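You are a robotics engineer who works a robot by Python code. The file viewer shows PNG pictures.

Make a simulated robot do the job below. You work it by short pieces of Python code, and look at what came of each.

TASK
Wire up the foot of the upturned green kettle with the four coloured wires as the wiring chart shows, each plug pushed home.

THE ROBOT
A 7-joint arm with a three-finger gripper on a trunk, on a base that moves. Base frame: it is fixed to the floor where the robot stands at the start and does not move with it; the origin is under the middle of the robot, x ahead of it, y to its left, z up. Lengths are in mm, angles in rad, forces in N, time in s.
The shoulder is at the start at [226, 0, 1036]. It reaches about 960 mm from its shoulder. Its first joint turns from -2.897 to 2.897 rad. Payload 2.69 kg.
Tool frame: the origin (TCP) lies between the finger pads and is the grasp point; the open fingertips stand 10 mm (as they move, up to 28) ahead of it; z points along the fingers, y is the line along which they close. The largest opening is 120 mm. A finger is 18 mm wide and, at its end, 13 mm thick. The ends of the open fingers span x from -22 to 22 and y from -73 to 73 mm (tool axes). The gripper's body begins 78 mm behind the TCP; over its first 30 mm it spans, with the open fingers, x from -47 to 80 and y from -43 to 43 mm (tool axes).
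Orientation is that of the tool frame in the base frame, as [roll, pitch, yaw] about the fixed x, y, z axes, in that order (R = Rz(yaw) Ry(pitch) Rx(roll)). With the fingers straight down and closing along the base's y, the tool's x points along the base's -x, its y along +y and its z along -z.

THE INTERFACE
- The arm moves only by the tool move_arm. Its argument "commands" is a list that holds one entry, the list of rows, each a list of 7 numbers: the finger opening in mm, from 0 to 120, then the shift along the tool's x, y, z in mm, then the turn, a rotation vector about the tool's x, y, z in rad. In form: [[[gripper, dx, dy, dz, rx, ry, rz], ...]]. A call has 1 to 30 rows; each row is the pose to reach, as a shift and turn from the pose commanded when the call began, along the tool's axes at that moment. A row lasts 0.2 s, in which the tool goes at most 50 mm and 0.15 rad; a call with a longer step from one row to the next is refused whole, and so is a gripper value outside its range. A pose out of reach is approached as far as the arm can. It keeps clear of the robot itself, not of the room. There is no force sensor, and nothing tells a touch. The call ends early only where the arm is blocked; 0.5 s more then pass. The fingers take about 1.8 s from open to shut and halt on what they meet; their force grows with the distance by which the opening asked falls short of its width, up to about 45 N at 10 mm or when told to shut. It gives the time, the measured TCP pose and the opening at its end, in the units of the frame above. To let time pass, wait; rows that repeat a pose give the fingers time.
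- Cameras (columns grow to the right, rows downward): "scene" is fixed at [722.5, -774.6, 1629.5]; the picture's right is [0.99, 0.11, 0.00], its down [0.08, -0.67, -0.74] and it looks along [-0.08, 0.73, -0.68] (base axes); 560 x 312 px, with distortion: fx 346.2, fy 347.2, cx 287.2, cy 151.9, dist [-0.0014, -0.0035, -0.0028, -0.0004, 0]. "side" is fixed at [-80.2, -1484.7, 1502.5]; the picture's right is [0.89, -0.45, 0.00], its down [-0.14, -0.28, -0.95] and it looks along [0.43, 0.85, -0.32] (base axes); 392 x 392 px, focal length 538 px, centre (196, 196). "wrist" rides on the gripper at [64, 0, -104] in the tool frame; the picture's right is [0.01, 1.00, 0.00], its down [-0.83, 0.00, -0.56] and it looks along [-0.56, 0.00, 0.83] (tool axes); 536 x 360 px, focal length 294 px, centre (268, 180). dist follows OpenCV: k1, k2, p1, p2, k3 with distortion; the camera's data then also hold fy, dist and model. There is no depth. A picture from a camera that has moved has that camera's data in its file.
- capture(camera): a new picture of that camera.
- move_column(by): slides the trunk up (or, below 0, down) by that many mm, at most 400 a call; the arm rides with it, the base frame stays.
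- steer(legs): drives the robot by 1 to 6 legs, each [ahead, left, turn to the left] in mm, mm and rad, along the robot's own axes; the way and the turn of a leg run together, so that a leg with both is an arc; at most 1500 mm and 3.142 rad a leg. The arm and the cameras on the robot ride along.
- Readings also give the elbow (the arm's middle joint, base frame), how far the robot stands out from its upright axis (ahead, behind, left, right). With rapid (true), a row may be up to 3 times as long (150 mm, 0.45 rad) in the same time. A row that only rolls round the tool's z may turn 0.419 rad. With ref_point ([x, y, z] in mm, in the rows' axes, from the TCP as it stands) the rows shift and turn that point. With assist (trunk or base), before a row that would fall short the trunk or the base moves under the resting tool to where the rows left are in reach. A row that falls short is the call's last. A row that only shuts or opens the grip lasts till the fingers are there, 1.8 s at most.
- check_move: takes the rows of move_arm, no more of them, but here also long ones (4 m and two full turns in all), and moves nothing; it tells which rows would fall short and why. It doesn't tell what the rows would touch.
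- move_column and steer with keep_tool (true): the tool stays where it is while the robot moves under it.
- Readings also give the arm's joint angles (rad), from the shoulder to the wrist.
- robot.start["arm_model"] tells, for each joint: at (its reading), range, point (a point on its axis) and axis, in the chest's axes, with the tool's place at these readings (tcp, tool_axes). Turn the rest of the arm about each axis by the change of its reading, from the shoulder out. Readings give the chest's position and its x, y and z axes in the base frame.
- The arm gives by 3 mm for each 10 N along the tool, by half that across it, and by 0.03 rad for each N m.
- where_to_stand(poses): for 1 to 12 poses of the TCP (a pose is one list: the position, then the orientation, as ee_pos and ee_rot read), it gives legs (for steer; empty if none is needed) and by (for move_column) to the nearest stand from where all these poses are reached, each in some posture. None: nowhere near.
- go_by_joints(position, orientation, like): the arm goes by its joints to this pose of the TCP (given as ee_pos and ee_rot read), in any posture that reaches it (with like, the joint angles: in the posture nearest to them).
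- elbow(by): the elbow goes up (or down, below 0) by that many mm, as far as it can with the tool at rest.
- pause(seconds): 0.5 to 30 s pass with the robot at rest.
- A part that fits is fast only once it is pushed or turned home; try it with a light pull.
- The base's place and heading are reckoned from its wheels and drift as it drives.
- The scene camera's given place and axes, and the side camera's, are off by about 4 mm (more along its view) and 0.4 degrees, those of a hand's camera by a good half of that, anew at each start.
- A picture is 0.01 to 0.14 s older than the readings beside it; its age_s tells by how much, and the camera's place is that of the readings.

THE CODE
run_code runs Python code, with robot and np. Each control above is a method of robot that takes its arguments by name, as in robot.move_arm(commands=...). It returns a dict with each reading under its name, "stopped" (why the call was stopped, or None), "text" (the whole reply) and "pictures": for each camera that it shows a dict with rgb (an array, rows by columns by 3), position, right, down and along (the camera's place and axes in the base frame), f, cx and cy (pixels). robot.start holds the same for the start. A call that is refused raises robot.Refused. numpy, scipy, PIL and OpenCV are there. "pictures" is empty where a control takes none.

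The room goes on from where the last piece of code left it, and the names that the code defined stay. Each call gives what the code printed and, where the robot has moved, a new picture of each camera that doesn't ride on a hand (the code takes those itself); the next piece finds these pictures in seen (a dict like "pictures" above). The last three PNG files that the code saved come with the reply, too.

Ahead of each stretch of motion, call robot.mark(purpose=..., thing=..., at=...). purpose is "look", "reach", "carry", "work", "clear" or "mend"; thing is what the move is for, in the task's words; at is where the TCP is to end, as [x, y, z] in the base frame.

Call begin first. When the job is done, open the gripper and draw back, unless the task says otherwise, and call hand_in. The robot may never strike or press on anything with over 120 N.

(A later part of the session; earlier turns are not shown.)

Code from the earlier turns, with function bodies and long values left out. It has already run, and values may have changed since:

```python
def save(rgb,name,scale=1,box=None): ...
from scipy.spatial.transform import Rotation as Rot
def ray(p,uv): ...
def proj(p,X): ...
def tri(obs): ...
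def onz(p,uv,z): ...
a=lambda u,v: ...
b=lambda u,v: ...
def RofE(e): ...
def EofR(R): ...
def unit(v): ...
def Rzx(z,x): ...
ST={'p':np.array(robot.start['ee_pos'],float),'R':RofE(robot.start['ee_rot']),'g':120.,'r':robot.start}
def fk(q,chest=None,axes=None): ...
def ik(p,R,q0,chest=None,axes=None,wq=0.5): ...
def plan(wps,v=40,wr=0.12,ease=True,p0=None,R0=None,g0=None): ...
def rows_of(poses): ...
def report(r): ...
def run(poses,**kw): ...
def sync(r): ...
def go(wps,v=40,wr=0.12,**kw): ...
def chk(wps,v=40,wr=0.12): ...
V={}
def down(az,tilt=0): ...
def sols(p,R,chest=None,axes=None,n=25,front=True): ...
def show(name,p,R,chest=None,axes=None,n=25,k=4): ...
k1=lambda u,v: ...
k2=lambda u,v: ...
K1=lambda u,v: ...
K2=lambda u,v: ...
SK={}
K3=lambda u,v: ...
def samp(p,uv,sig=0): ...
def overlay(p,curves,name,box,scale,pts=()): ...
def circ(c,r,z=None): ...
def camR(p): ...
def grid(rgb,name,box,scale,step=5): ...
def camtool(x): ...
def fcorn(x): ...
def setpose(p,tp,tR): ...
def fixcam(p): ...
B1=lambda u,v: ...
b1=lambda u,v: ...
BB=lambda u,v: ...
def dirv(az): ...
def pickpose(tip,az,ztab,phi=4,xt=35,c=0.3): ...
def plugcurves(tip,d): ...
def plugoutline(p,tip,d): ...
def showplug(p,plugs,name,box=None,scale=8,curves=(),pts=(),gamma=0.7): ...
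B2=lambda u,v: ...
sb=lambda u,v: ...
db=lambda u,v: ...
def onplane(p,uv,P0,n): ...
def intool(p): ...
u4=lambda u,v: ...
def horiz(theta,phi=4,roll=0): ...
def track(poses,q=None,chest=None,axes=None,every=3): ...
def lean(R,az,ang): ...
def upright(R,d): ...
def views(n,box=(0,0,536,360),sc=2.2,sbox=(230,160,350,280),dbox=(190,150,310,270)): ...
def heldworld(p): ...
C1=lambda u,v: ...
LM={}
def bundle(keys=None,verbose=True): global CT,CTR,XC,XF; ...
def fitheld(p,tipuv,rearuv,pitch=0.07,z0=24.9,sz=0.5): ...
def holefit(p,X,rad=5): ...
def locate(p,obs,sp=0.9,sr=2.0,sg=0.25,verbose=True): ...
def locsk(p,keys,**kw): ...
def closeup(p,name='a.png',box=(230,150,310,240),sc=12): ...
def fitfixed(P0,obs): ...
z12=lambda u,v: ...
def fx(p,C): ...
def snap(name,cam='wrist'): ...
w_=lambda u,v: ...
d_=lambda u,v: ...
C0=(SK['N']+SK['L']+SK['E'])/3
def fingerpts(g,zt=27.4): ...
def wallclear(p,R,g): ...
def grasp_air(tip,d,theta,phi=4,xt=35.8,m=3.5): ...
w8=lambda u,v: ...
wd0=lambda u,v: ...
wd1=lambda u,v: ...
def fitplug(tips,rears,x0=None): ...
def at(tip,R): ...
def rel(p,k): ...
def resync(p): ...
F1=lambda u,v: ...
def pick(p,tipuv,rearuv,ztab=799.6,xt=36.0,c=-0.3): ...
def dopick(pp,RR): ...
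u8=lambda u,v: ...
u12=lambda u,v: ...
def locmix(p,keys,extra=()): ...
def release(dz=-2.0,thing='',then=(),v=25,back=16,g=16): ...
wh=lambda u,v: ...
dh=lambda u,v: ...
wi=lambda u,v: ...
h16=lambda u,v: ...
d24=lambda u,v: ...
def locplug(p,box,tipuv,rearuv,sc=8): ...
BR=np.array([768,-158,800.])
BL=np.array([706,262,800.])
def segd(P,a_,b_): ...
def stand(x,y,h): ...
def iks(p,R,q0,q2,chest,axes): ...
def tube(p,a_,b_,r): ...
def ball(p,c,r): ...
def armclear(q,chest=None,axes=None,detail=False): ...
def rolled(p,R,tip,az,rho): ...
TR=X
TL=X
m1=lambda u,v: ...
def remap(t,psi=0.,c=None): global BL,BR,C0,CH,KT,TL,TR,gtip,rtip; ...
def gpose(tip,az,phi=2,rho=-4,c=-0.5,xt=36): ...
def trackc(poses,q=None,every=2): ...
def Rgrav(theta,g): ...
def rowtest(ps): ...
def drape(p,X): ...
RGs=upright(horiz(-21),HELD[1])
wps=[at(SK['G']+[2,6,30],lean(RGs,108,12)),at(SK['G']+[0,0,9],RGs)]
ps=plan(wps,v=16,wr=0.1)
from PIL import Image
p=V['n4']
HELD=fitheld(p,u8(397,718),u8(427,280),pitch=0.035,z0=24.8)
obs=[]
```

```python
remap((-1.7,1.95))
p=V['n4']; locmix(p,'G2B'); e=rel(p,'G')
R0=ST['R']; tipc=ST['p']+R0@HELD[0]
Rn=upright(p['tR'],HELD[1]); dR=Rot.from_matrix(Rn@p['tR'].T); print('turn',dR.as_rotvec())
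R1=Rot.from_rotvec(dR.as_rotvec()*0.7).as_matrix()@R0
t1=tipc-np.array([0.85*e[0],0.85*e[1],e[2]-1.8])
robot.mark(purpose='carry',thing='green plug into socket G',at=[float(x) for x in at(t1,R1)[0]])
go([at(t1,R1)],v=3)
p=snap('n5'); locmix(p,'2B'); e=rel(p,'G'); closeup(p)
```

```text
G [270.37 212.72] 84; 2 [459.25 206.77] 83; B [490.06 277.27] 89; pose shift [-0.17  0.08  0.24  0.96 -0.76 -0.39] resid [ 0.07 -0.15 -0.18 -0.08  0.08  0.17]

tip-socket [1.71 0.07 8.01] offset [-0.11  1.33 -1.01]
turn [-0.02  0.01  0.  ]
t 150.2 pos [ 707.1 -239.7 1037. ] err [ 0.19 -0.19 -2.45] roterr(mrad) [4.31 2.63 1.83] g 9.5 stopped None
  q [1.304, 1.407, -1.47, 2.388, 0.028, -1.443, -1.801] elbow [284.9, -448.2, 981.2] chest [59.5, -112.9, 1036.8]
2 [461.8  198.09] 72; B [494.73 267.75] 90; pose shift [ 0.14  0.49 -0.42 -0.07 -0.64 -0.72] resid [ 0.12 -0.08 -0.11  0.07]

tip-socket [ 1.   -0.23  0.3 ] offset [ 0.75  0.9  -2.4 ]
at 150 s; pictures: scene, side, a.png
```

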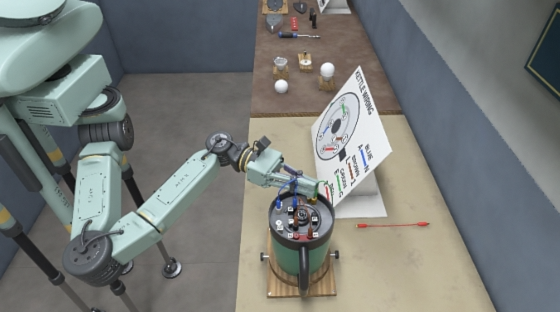

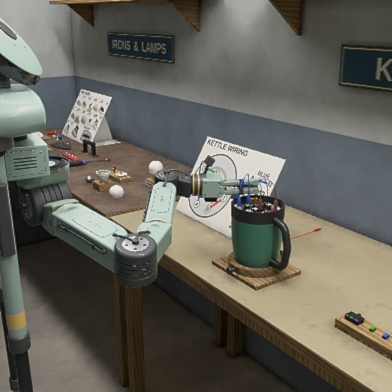

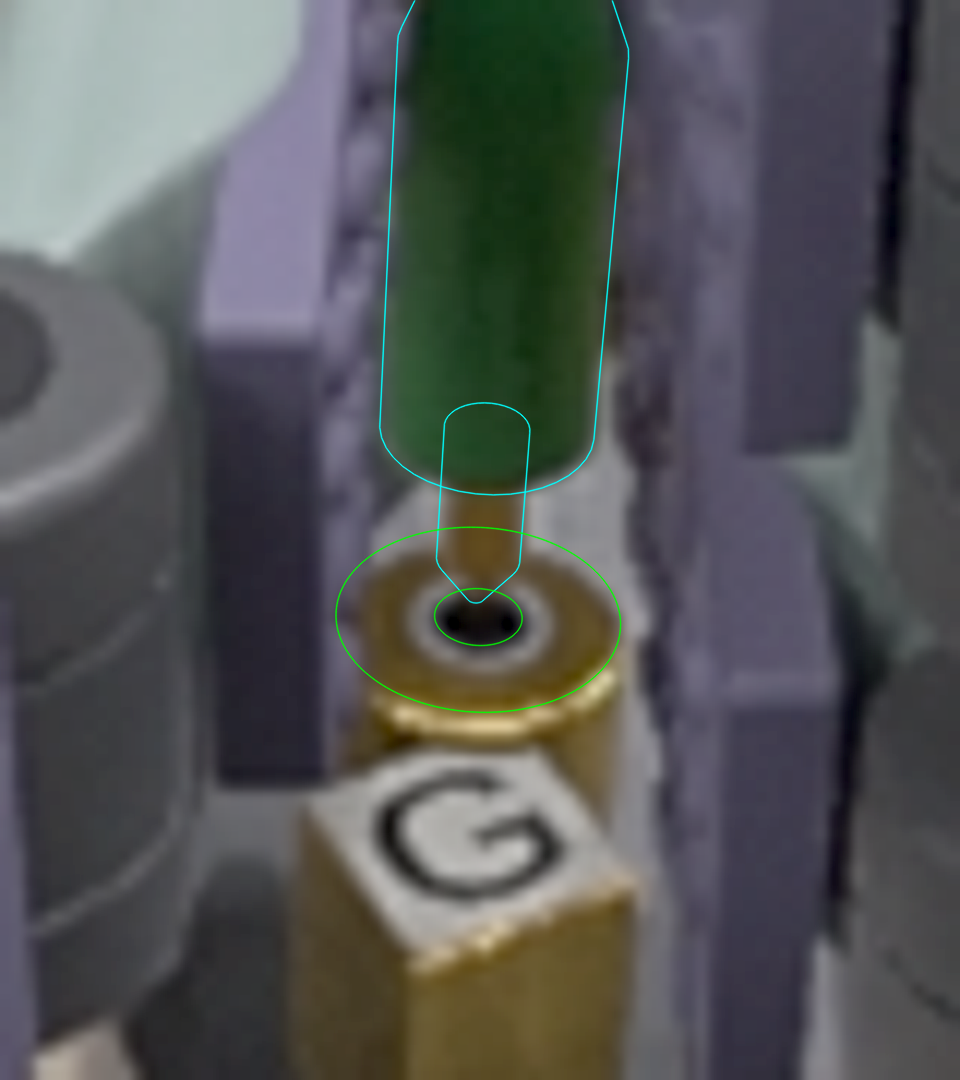

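```python
robot.mark(purpose='work',thing='green plug into socket G',at=[float(x) for x in ST['p']+[-1,0.4,-6]])
P0=ST['p'].copy()
run([(P0+[-1.0,0.45,0],ST['R'],3),(P0+[-1.0,0.45,-1.5],ST['R'],3),(P0+[-1.0,0.45,-3.5],ST['R'],3),(P0+[-1.0,0.45,-5.5],ST['R'],3)])
p=snap('n6'); locmix(p,'2B'); e=rel(p,'G'); closeup(p)
```

```text
t 151.2 pos [ 707.  -237.8 1034.6] err [1.09 1.26 0.65] roterr(mrad) [3.43 0.2  1.88] g 9.5 stopped None
  q [1.306, 1.401, -1.48, 2.393, 0.012, -1.443, -1.796] elbow [286.3, -449.0, 974.4] chest [59.3, -112.9, 1036.9]
2 [463.35 192.62] 79; B [494.38 259.28] 96; pose shift [-2.03  2.47  0.55  0.42  0.82  3.38] resid [-0.76 -0.32  0.53  0.29]

tip-socket [-1.63  1.96 -1.53] offset [-0.98  2.56  1.23]
at 151 s; pictures: scene, side, a.png
```

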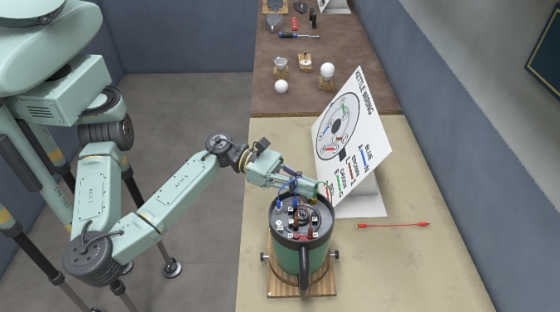

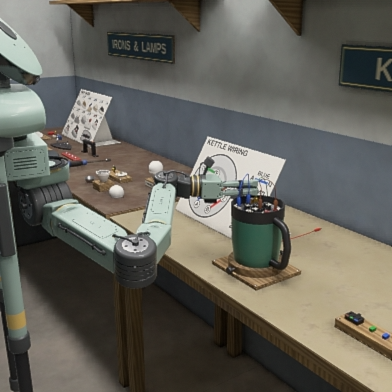

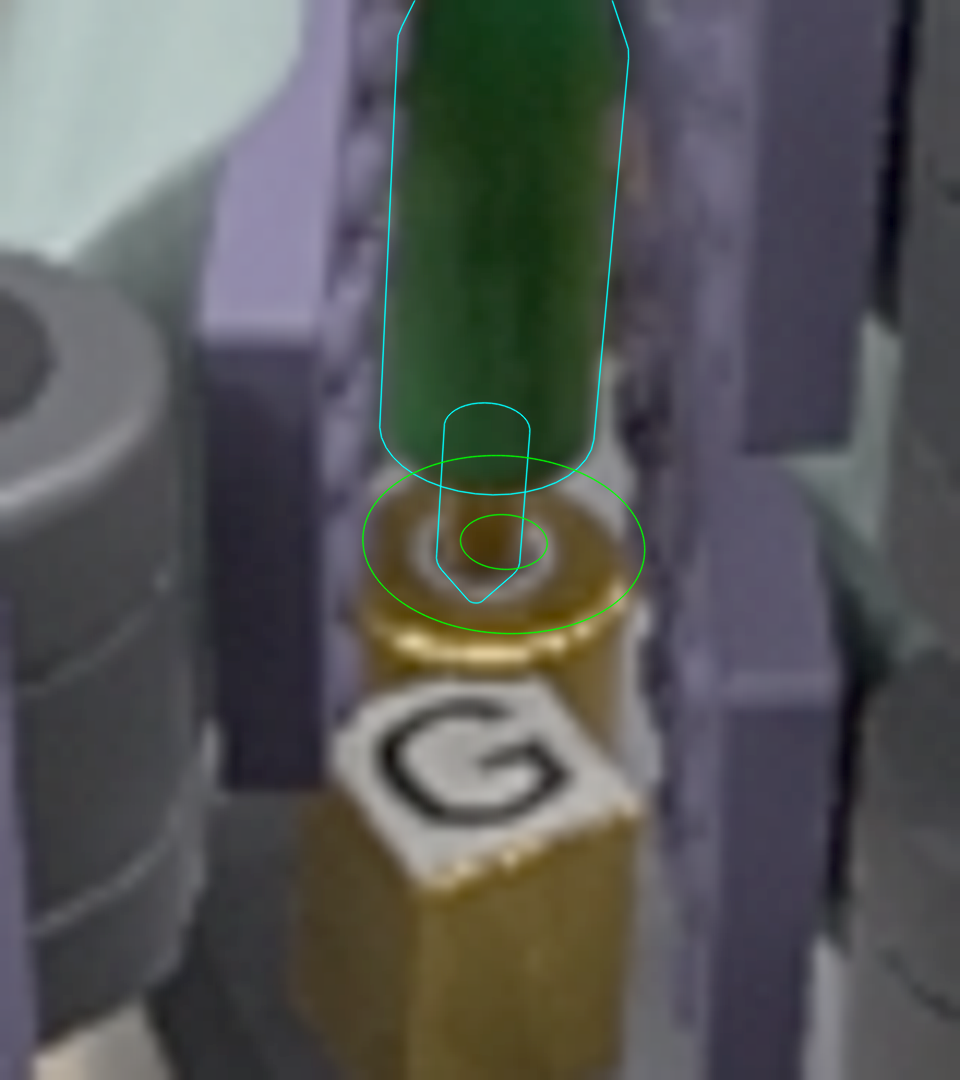

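```python
p=V['n6']; setpose(p,*p['prior'])
closeup(p,'b.png',box=(370,140,536,320),sc=6)
h,s_=holefit(p,SK['B']); print(h,s_)
locate(p,[(SK['G'],u12(487,546)),(SK['B'],h)]); rel(p,'G')
```

```text
[494.38 259.28] 95.69702222131644
pose shift [-1.6   1.5   0.13  0.73 -0.18 -1.19] resid [-0.09 -0.08  0.05  0.1 ]

tip-socket [-1.21  0.9  -1.92] offset [-0.56  1.59  0.82]
at 151 s; pictures: b.png
```

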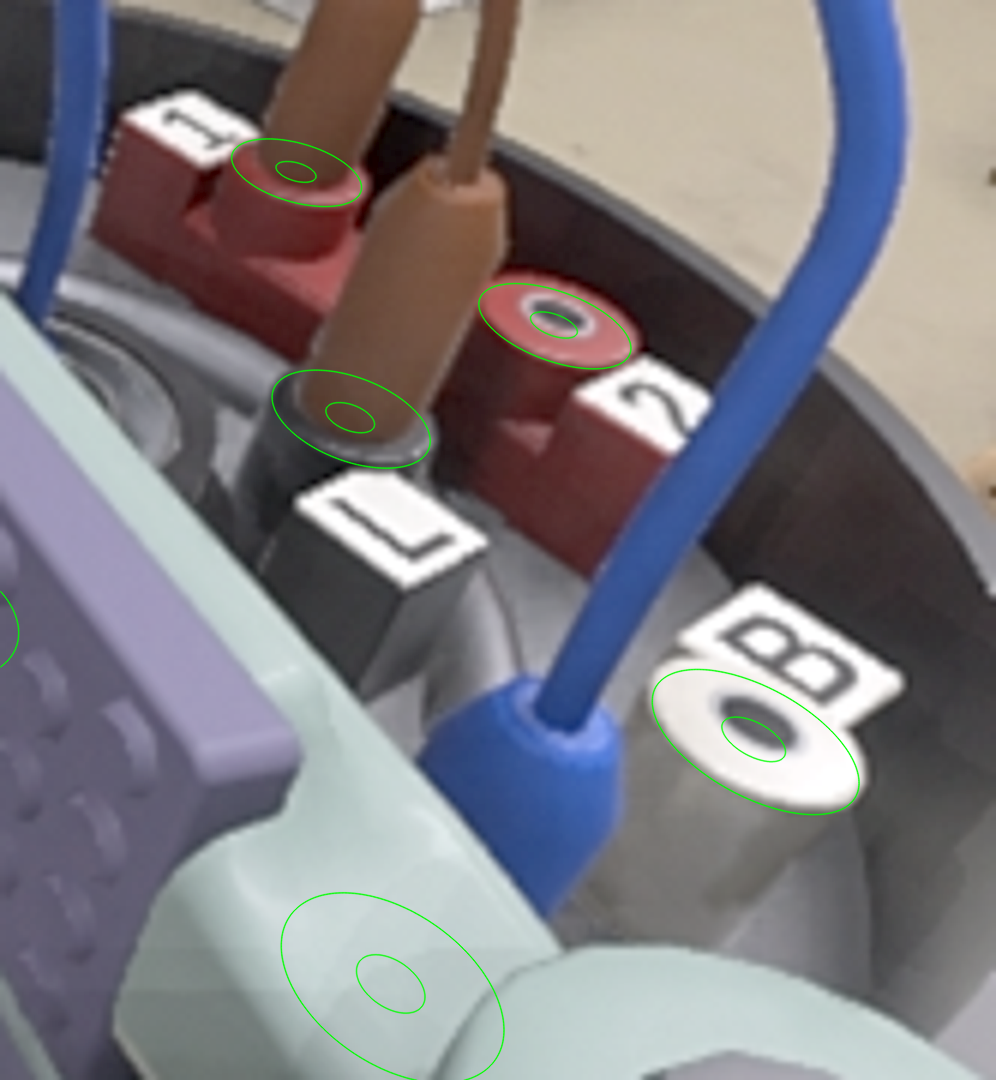

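```python
p=V['n6']; setpose(p,*p['prior'])
obs=[(SK['G'],u12(487,546))]
for k,uv in (('2',(370+558/6,140+315/6)),('B',(370+760/6,140+722/6))):
    h,s_=holefit(p,np.array(uv,float)); print(k,h,round(s_),proj(p,SK[k])); obs.append((SK[k],h))
locate(p,obs,sp=2.0,sr=3); rel(p,'G'); print(p['prior'][0],p['ee_p'],p['age_s'],p['raw'][0] if isinstance(p['raw'],tuple) else '')
p=snap('n6b'); print(p['prior'][0],p['ee_p'],p['age_s'])
obs=[(SK['G'],u12(487,546))]
for k,uv in (('2',(370+558/6,140+315/6)),('B',(370+760/6,140+722/6))):
    h,s_=holefit(p,np.array(uv,float)); print(k,h,round(s_),proj(p,SK[k])); obs.append((SK[k],h))
locate(p,obs,sp=2.0,sr=3); rel(p,'G'); closeup(p); closeup(p,'b.png',box=(370,140,536,320),sc=6)
```

```text
2 [463.35 192.62] 79 [462.3  194.15]
B [496.17 260.14] 96 [495.58 263.18]
pose shift [-1.03  1.29 -0.4   0.05 -1.4   2.  ] resid [ 0.1  -0.03 -0.24 -0.25  0.1   0.22]

tip-socket [-0.57  0.73 -2.42] offset [0.01 1.38 0.29]
[ 706.96 -238.97 1034.64] [ 707.  -237.8 1034.6] 0.018 [ 612.8 -201.6 1102.2]
[ 706.96 -238.97 1034.64] [ 707.  -237.8 1034.6] 0.038
2 [463.35 192.62] 75 [462.3  194.15]
B [496.2  260.14] 91 [495.58 263.19]
pose shift [-1.02  1.28 -0.41  0.02 -1.42  1.9 ] resid [ 0.1  -0.03 -0.23 -0.25  0.09  0.22]

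tip-socket [-0.55  0.73 -2.44] offset [0.03 1.38 0.27]
at 151 s; pictures: a.png, b.png
```

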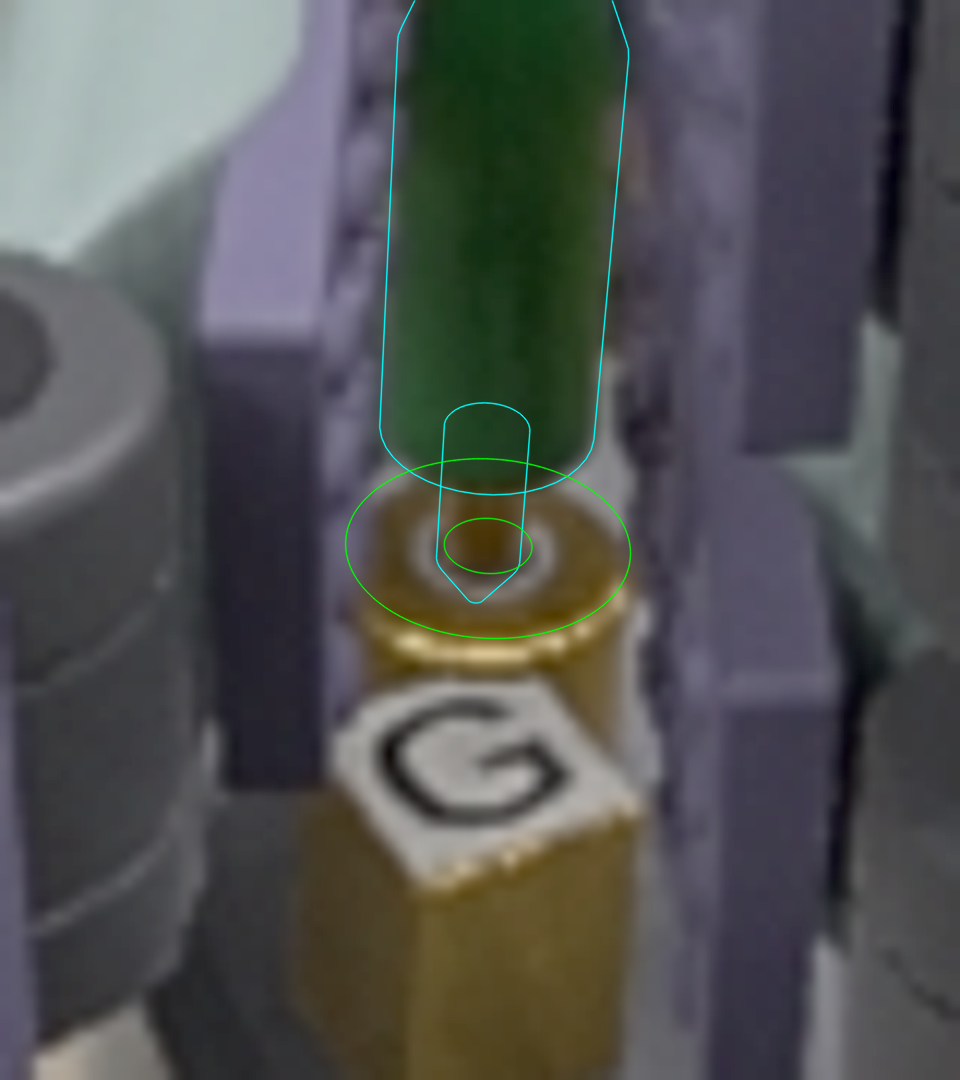

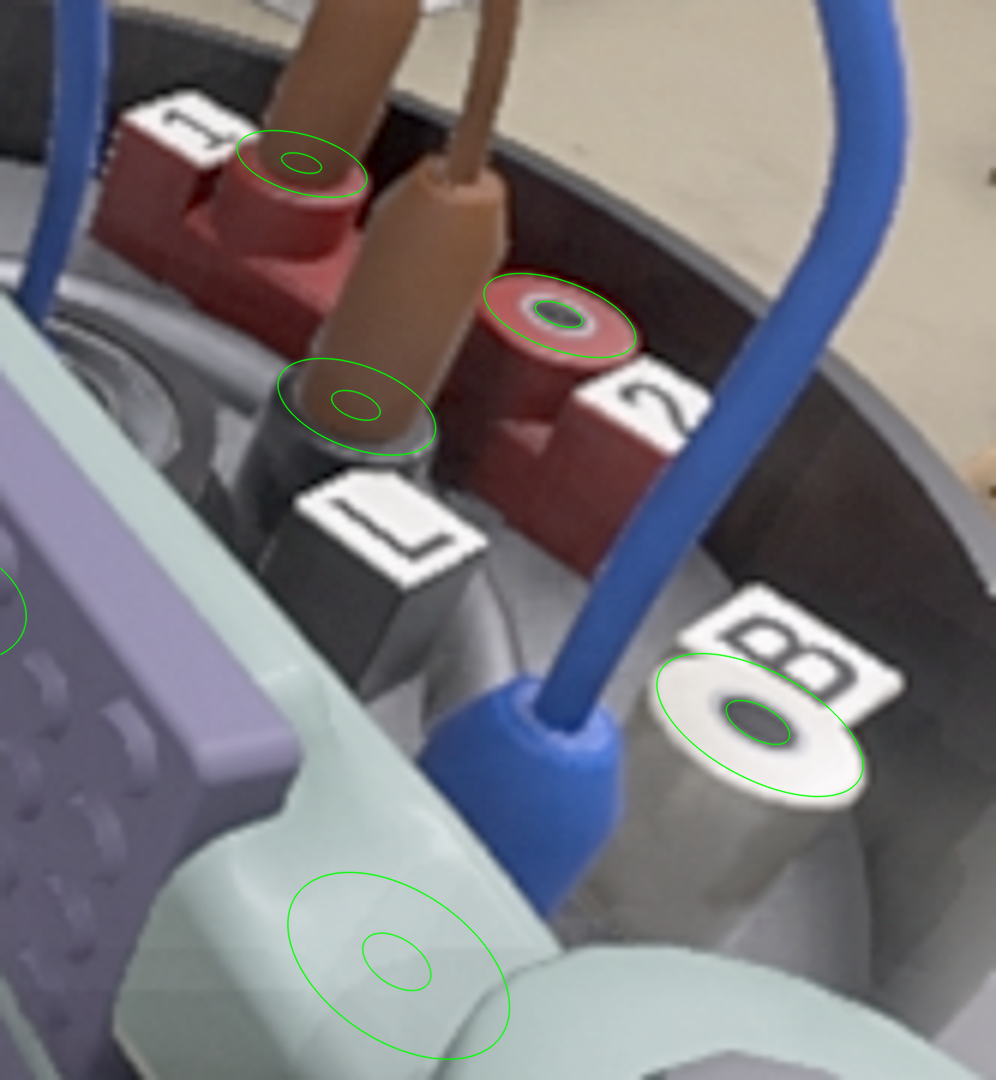

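```python
P0=ST['p'].copy()
robot.mark(purpose='work',thing='green plug into socket G',at=[float(x) for x in P0+[0.2,-0.4,-7.3]])
go([(P0+[0.2,-0.4,-12],None,None)],v=2.5)
def loc2(p,keys,sp=2.0,extra=()):
    setpose(p,*p['prior'])
    for it in range(2):
        obs=list(extra)
        for k in keys:
            h,s_=holefit(p,SK[k])
            if it: print(k,h,round(s_),end='; ')
            if s_>30: obs.append((SK[k],h))
        locate(p,obs,sp=sp,sr=2.5,verbose=bool(it))
p=snap('n7'); loc2(p,'2B',sp=1.2); e=rel(p,'G'); closeup(p); closeup(p,'b.png',box=(370,120,536,300),sc=6)
```

```text
t 152.8 pos [ 706.6 -238.5 1026.8] err [0.49 0.96 4.85] roterr(mrad) [  1.08 -11.86   6.07] g 9.5 stopped None
  q [1.314, 1.388, -1.511, 2.393, -0.028, -1.431, -1.784] elbow [281.3, -453.0, 975.4] chest [60.6, -112.0, 1036.4]
2 [468.71 182.44] 76; B [505.61 248.9 ] 100; pose shift [-0.71  0.65 -0.85 -0.02 -0.72 -0.97] resid [ 0.07 -0.07 -0.06  0.07]

tip-socket [ -0.15   0.15 -10.03] offset [-0.19  1.28  4.4 ]
at 153 s; pictures: scene, side, a.png, b.png
```

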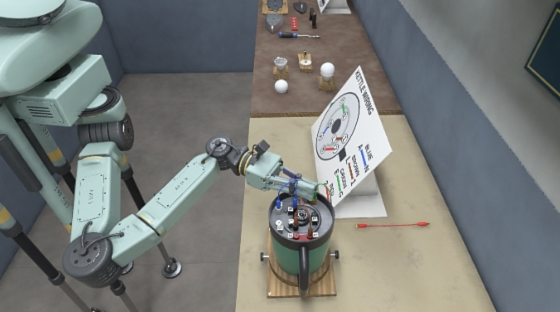

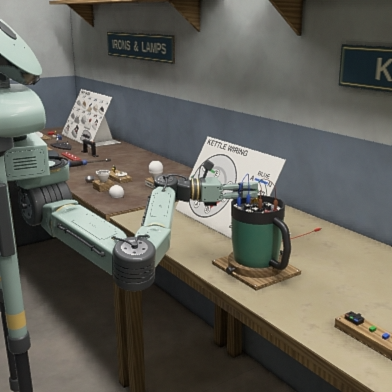

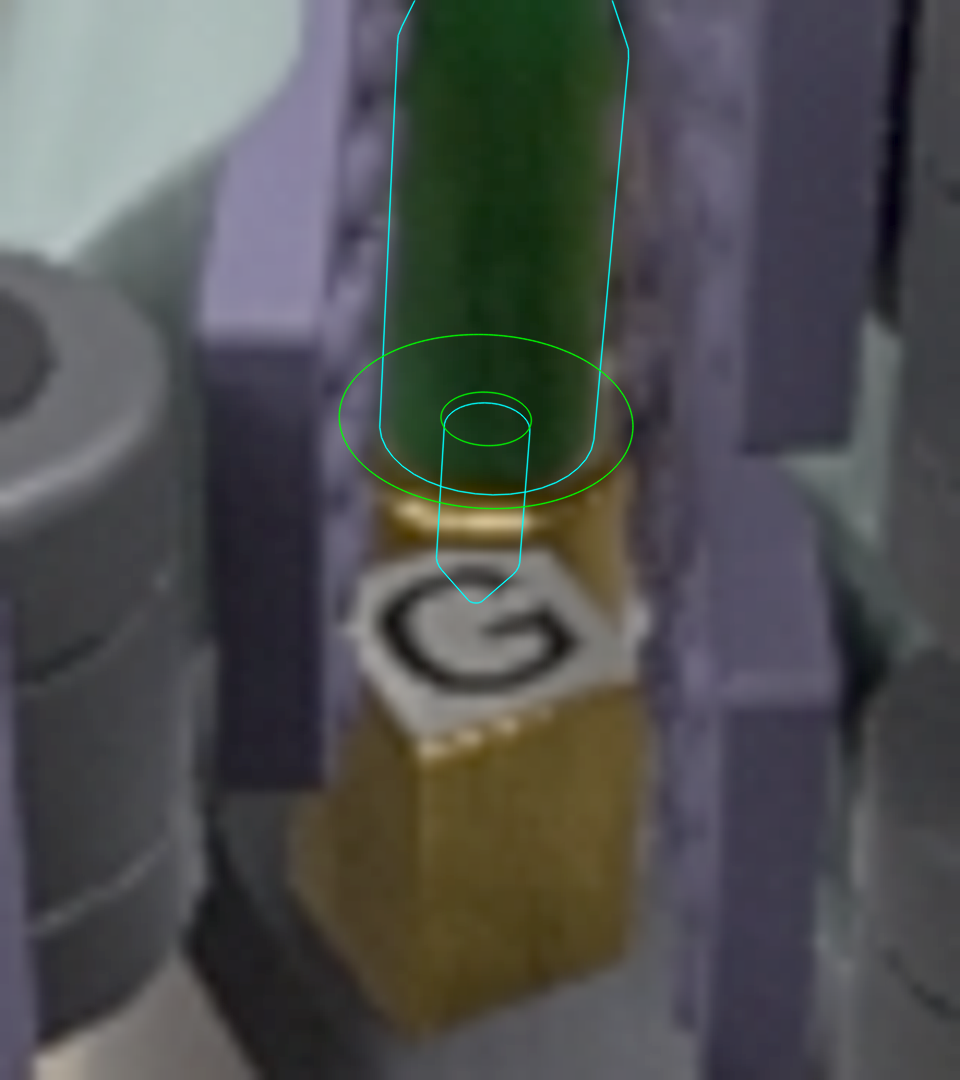

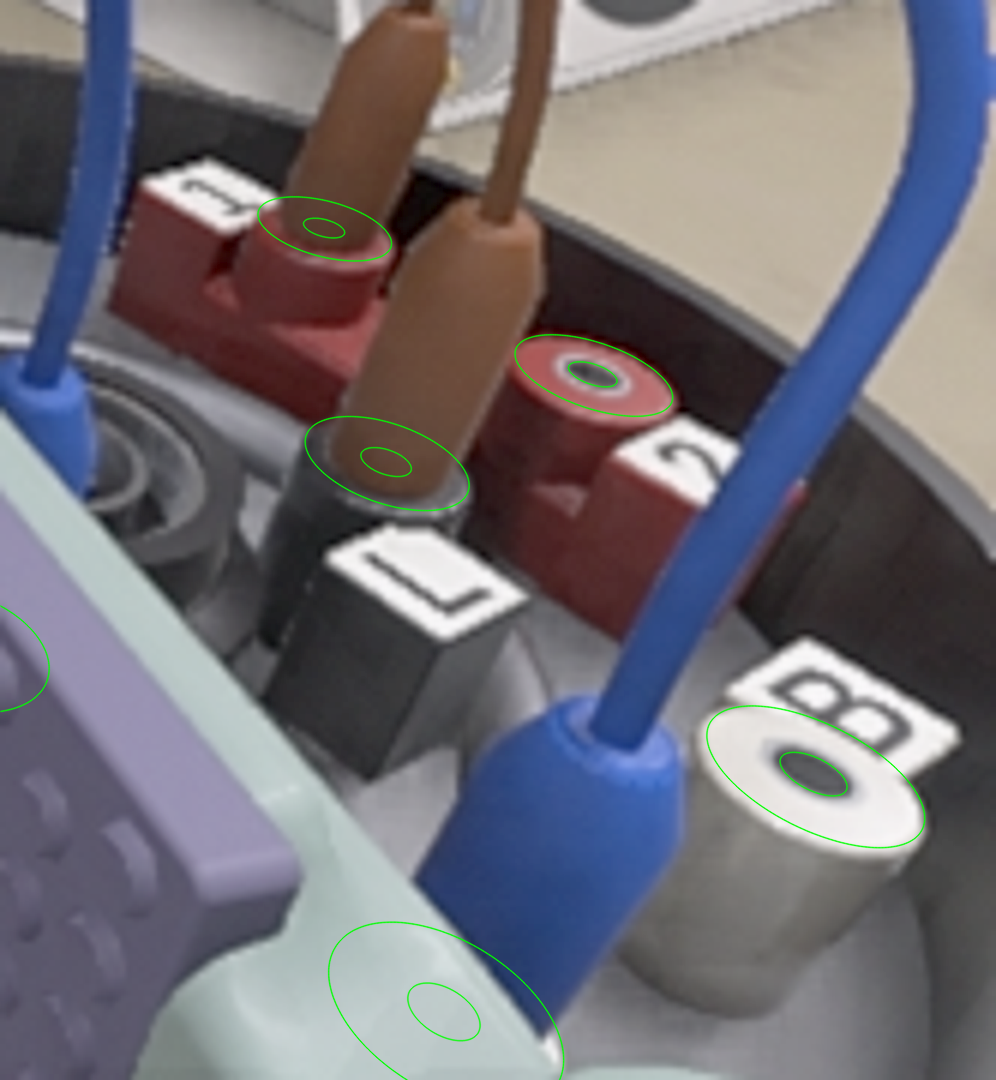

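```python
P0=ST['p'].copy()
robot.mark(purpose='work',thing='green plug in socket G, light pull',at=[float(x) for x in P0+[0,0,4.5]])
go([(P0+[0,0.3,7.8],None,None)],v=3)
p=snap('n8'); loc2(p,'2B',sp=1.2); e=rel(p,'G'); closeup(p)
s=snap('n8s','scene'); d_=snap('n8d','side')
grid(s['rgb'],'b.png',(250,140,370,260),8); grid(d_['rgb'],'c.png',(200,150,320,270),8)
```

```text
t 153.9 pos [ 707.1 -238.6 1027.2] err [ 0.99  0.56 -2.55] roterr(mrad) [5.44 4.06 4.79] g 9.5 stopped None
  q [1.311, 1.393, -1.497, 2.393, 0.0, -1.438, -1.791] elbow [280.0, -446.8, 977.3] chest [61.1, -112.2, 1036.1]
2 [468.6  182.42] 80; B [504.56 249.95] 101; pose shift [-0.54  1.07 -0.56 -0.29 -0.99 -0.87] resid [ 0.06 -0.12 -0.06  0.11]

tip-socket [-0.38  0.33 -9.98] offset [ 0.2   1.02 -2.94]
at 154 s; pictures: scene, side, a.png, b.png, c.png
```

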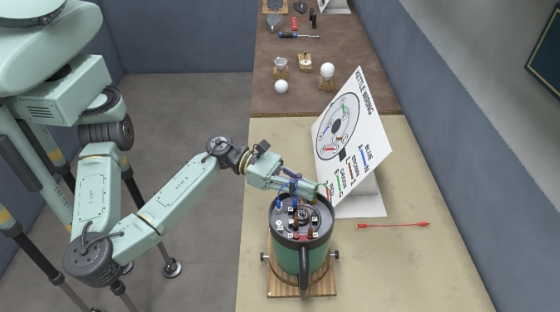

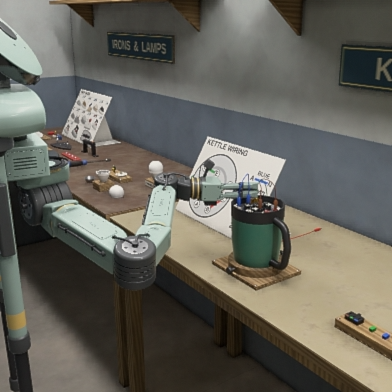

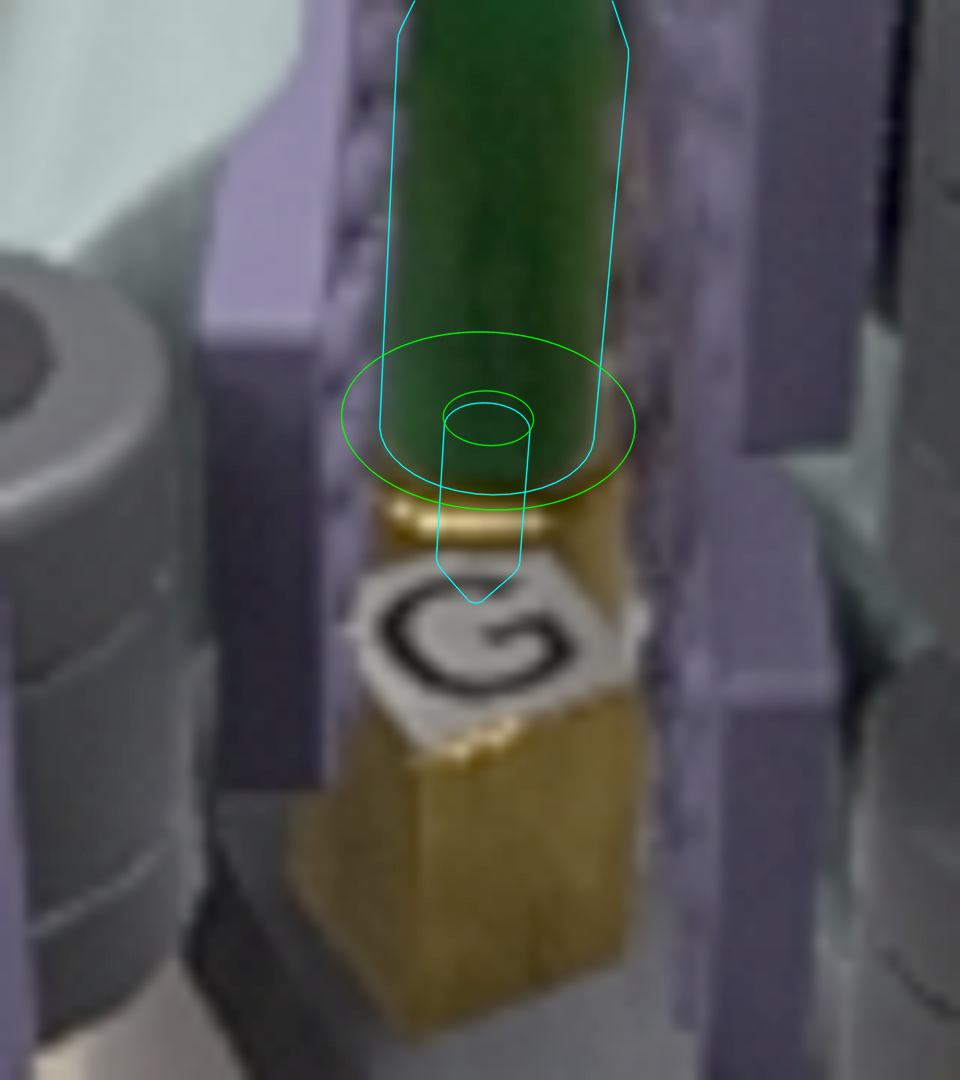

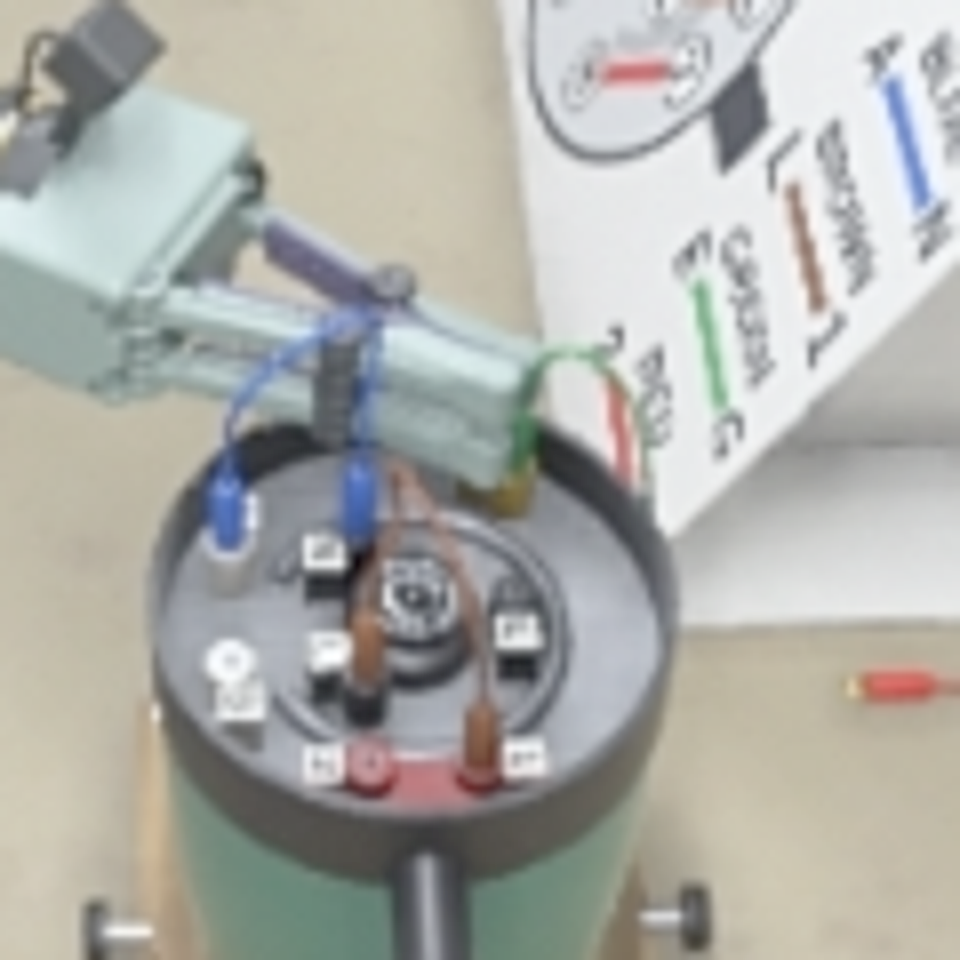

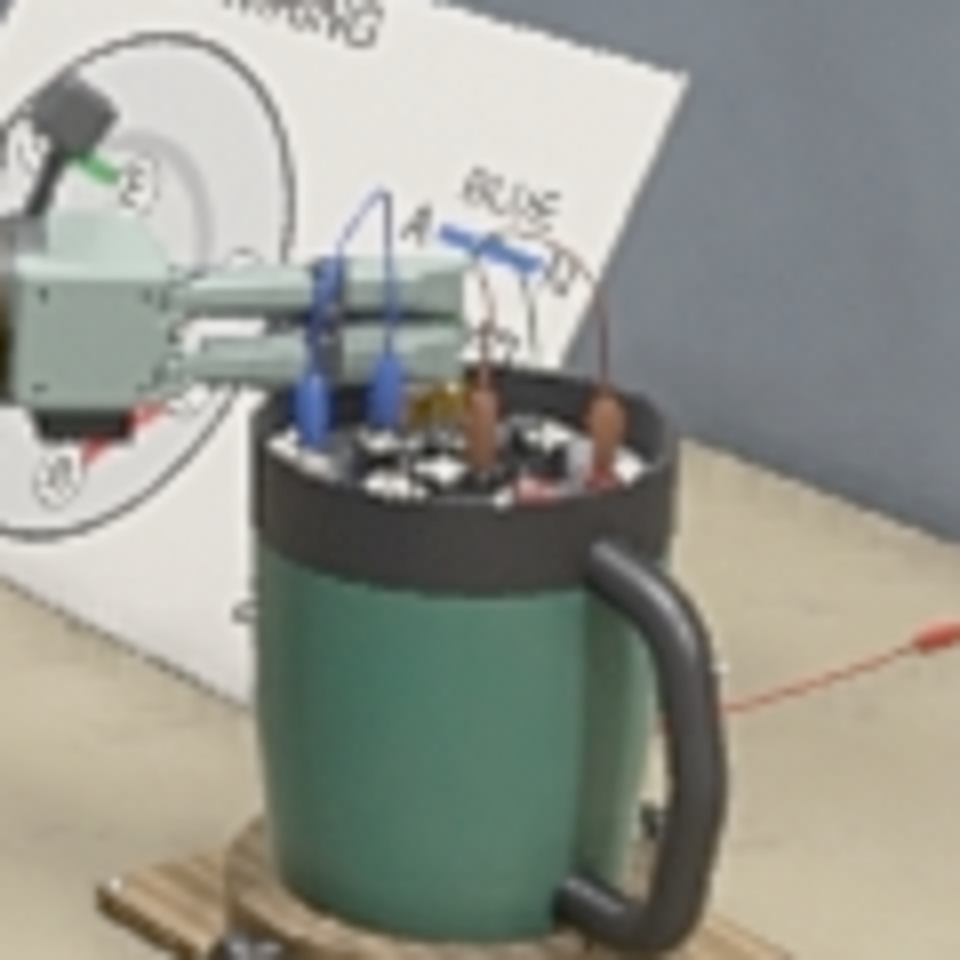

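```python
p=V['n8']; s=V['n8s']; d_=V['n8d']
grid(p['rgb'],'a.png',(190,30,330,200),6)
grid(s['rgb'],'b.png',(300,170,350,220),18); grid(d_['rgb'],'c.png',(245,165,295,215),18)
print(C0, TR,TL,BR,BL)
print({k:(np.round(v-C0,1)[:2]).tolist() for k,v in SK.items()})
print(LM)
```

```text
[ 703.83 -297.73  999.49] [ 909.04 -135.56 1065.02] [ 846.65  281.26 1064.39] [ 767.78 -160.5   800.  ] [705.78 259.5  800.  ]
{'A': [-54.0, 13.0], 'B': [-48.1, -28.1], 'N': [-17.9, 22.6], 'L': [-10.6, -26.8], 'E': [28.5, 4.2], 'G': [25.5, 50.5], '2': [-6.5, -56.4], '1': [22.4, -52.1]}
{'A': array([ 649.83, -284.68,  999.52]), 'B': array([ 655.71, -325.78,  999.49]), 'N': array([ 685.95, -275.14,  999.49]), 'L': array([ 693.21, -324.54,  999.49]), 'E': array([ 732.33, -293.5 ,  999.49]), 'G': array([ 729.3 , -247.24,  999.49]), '2': array([ 697.3 , -354.09,  999.5 ]), '1': array([ 726.26, -349.85,  999.5 ]), 'ctr': array([ 703.72, -297.69,  998.89]), 'brtip': array([ 666.57, -177.43,  804.5 ]), 'spot': array([ 642.49, -151.32,  799.32]), 'screw1': array([ 613.62, -217.73,  810.91])}
at 154 s; pictures: a.png, b.png, c.png
```

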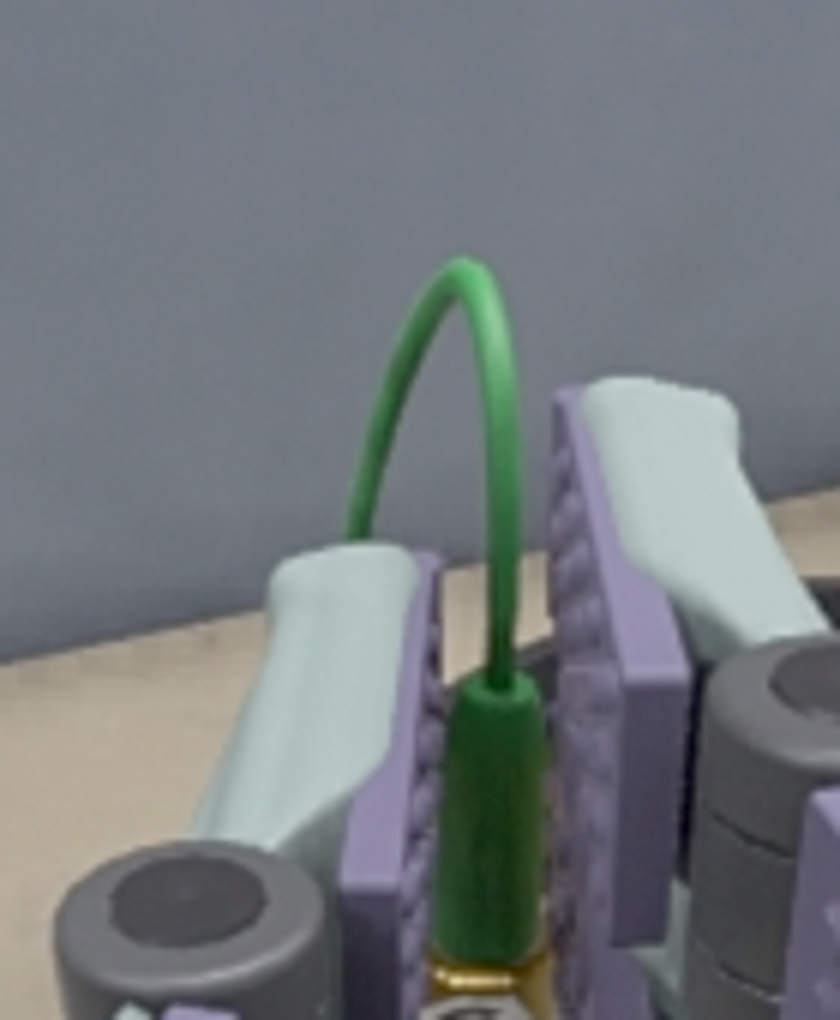

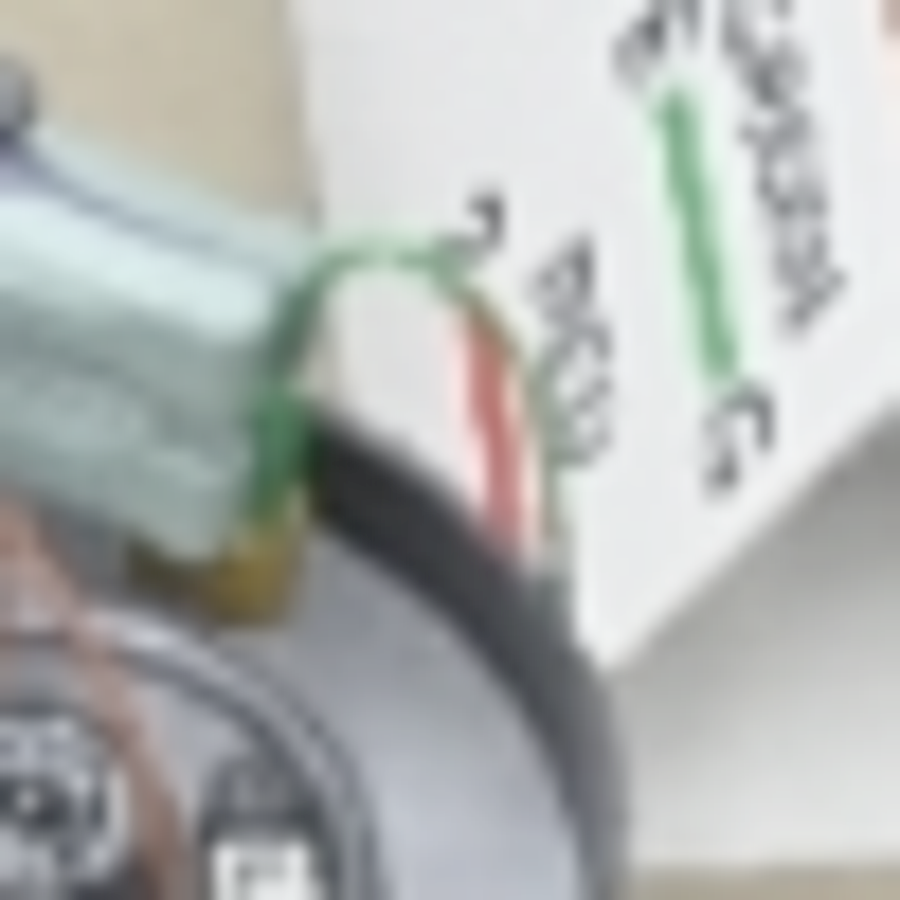

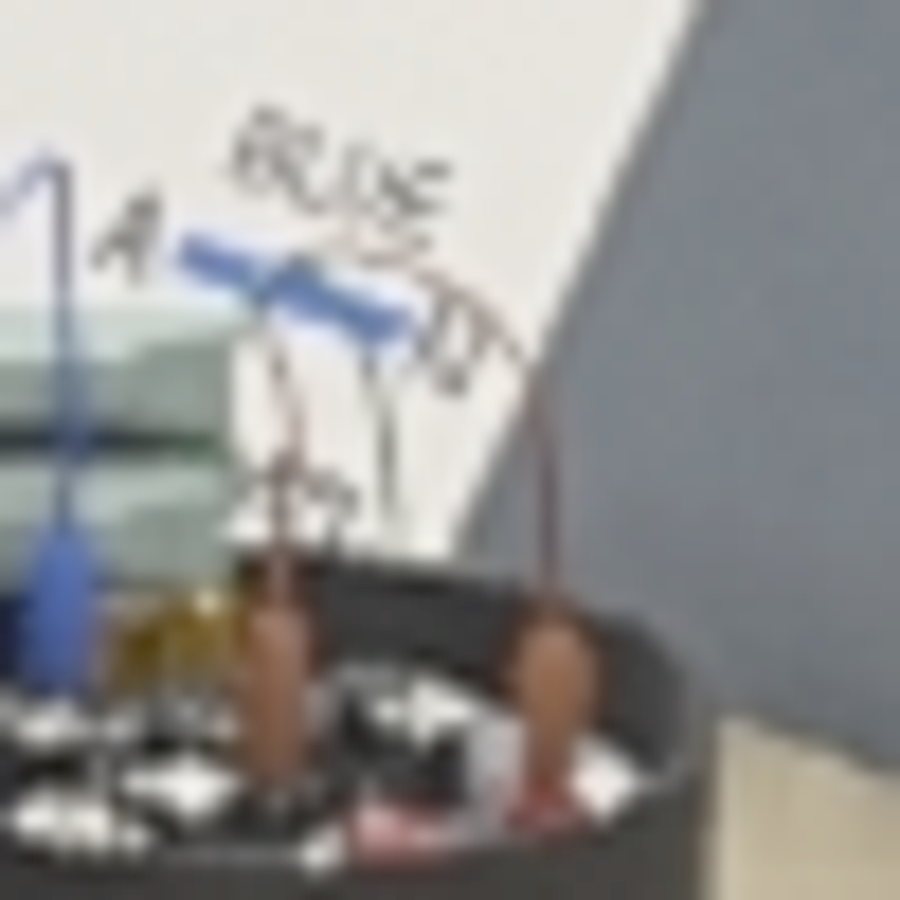

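```python
def onplane(p,uv,X0,al):
    o,d=ray(p,np.array(uv,float)); n=dirv(al+90); X=o+d*((X0-o)@n)/(d@n); return np.array([(X-X0)@dirv(al),X[2]])
W=[(190+u/6,30+v/6) for u,v in [(462,268),(430,310),(395,400),(368,490),(358,535)]]
Sx=[(300+u/18,170+v/18) for u,v in [(285,400),(300,300),(340,255),(400,250),(460,275),(520,350),(550,440),(555,540)]]
Dx=[(245+u/18,165+v/18) for u,v in [(368,350),(385,430),(392,520)]]
for al in (-12,-6,0,6):
    print(al,'W',[np.round(onplane(p,u,SK['G'],al)).tolist() for u in W])
    print('   S',[np.round(onplane(s,u,SK['G'],al)).tolist() for u in Sx])
    print('   D',[np.round(onplane(d_,u,SK['G'],al)).tolist() for u in Dx])
print(robot.start['arm_model'])
```

```text
-12 W [[25.0, 1049.0], [43.0, 1040.0], [69.0, 1022.0], [97.0, 999.0], [110.0, 987.0]]
   S [[3.0, 1021.0], [3.0, 1041.0], [8.0, 1051.0], [15.0, 1054.0], [23.0, 1052.0], [32.0, 1041.0], [37.0, 1026.0], [39.0, 1007.0]]
   D [[28.0, 1038.0], [31.0, 1024.0], [33.0, 1009.0]]
-6 W [[15.0, 1052.0], [25.0, 1046.0], [38.0, 1034.0], [49.0, 1020.0], [55.0, 1012.0]]
   S [[3.0, 1021.0], [3.0, 1040.0], [8.0, 1050.0], [15.0, 1052.0], [23.0, 1050.0], [31.0, 1038.0], [37.0, 1022.0], [39.0, 1003.0]]
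   D [[29.0, 1037.0], [33.0, 1023.0], [35.0, 1008.0]]
0 W [[11.0, 1054.0], [18.0, 1049.0], [26.0, 1038.0], [33.0, 1027.0], [37.0, 1021.0]]
   S [[3.0, 1021.0], [3.0, 1040.0], [8.0, 1049.0], [15.0, 1051.0], [23.0, 1047.0], [31.0, 1034.0], [37.0, 1017.0], [39.0, 998.0]]
   D [[31.0, 1036.0], [35.0, 1022.0], [37.0, 1006.0]]
6 W [[9.0, 1055.0], [14.0, 1050.0], [20.0, 1041.0], [25.0, 1031.0], [28.0, 1025.0]]
   S [[3.0, 1020.0], [3.0, 1039.0], [8.0, 1048.0], [15.0, 1049.0], [23.0, 1044.0], [32.0, 1030.0], [37.0, 1013.0], [40.0, 993.0]]
   D [[34.0, 1035.0], [38.0, 1020.0], [40.0, 1005.0]]
{'at': [-0.00332, 2.06944, -0.83252, 1.86611, -0.80128, 2.00992, -0.89361], 'range': [[-2.86234, 2.86234], [-1.15192, 2.16421], [-2.56563, 2.56563], [0.03491, 2.56563], [-2.86234, 2.86234], [-2.00713, 2.00713], [-3.00197, 3.00197]], 'point': [[100.0, 0.0, 100.0], [100.0, 0.0, 0.0], [194.8, 0.3, 51.7], [404.7, 27.1, 193.0], [365.8, 116.1, 264.3], [227.3, 288.9, 368.7], [227.2, 288.9, 298.7]], 'axis': [[0.0, 0.0, -1.0], [0.0034, -1.0, 0.0], [0.8782, 0.003, 0.4783], [-0.3514, -0.6742, 0.6495], [-0.566, 0.7057, 0.4263], [-0.7801, -0.6256, -0.0002], [-0.0006, 0.0011, -1.0]], 'slides': [False, False, False, False, False, False, False], 'tcp': [227.1, 289.1, 133.3], 'tool_axes': [[-1.0, 0.0013, 0.0006], [0.0013, 1.0, 0.0011], [-0.0006, 0.0011, -1.0]]}
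at 154 s; pictures: none, as the robot has not moved
```

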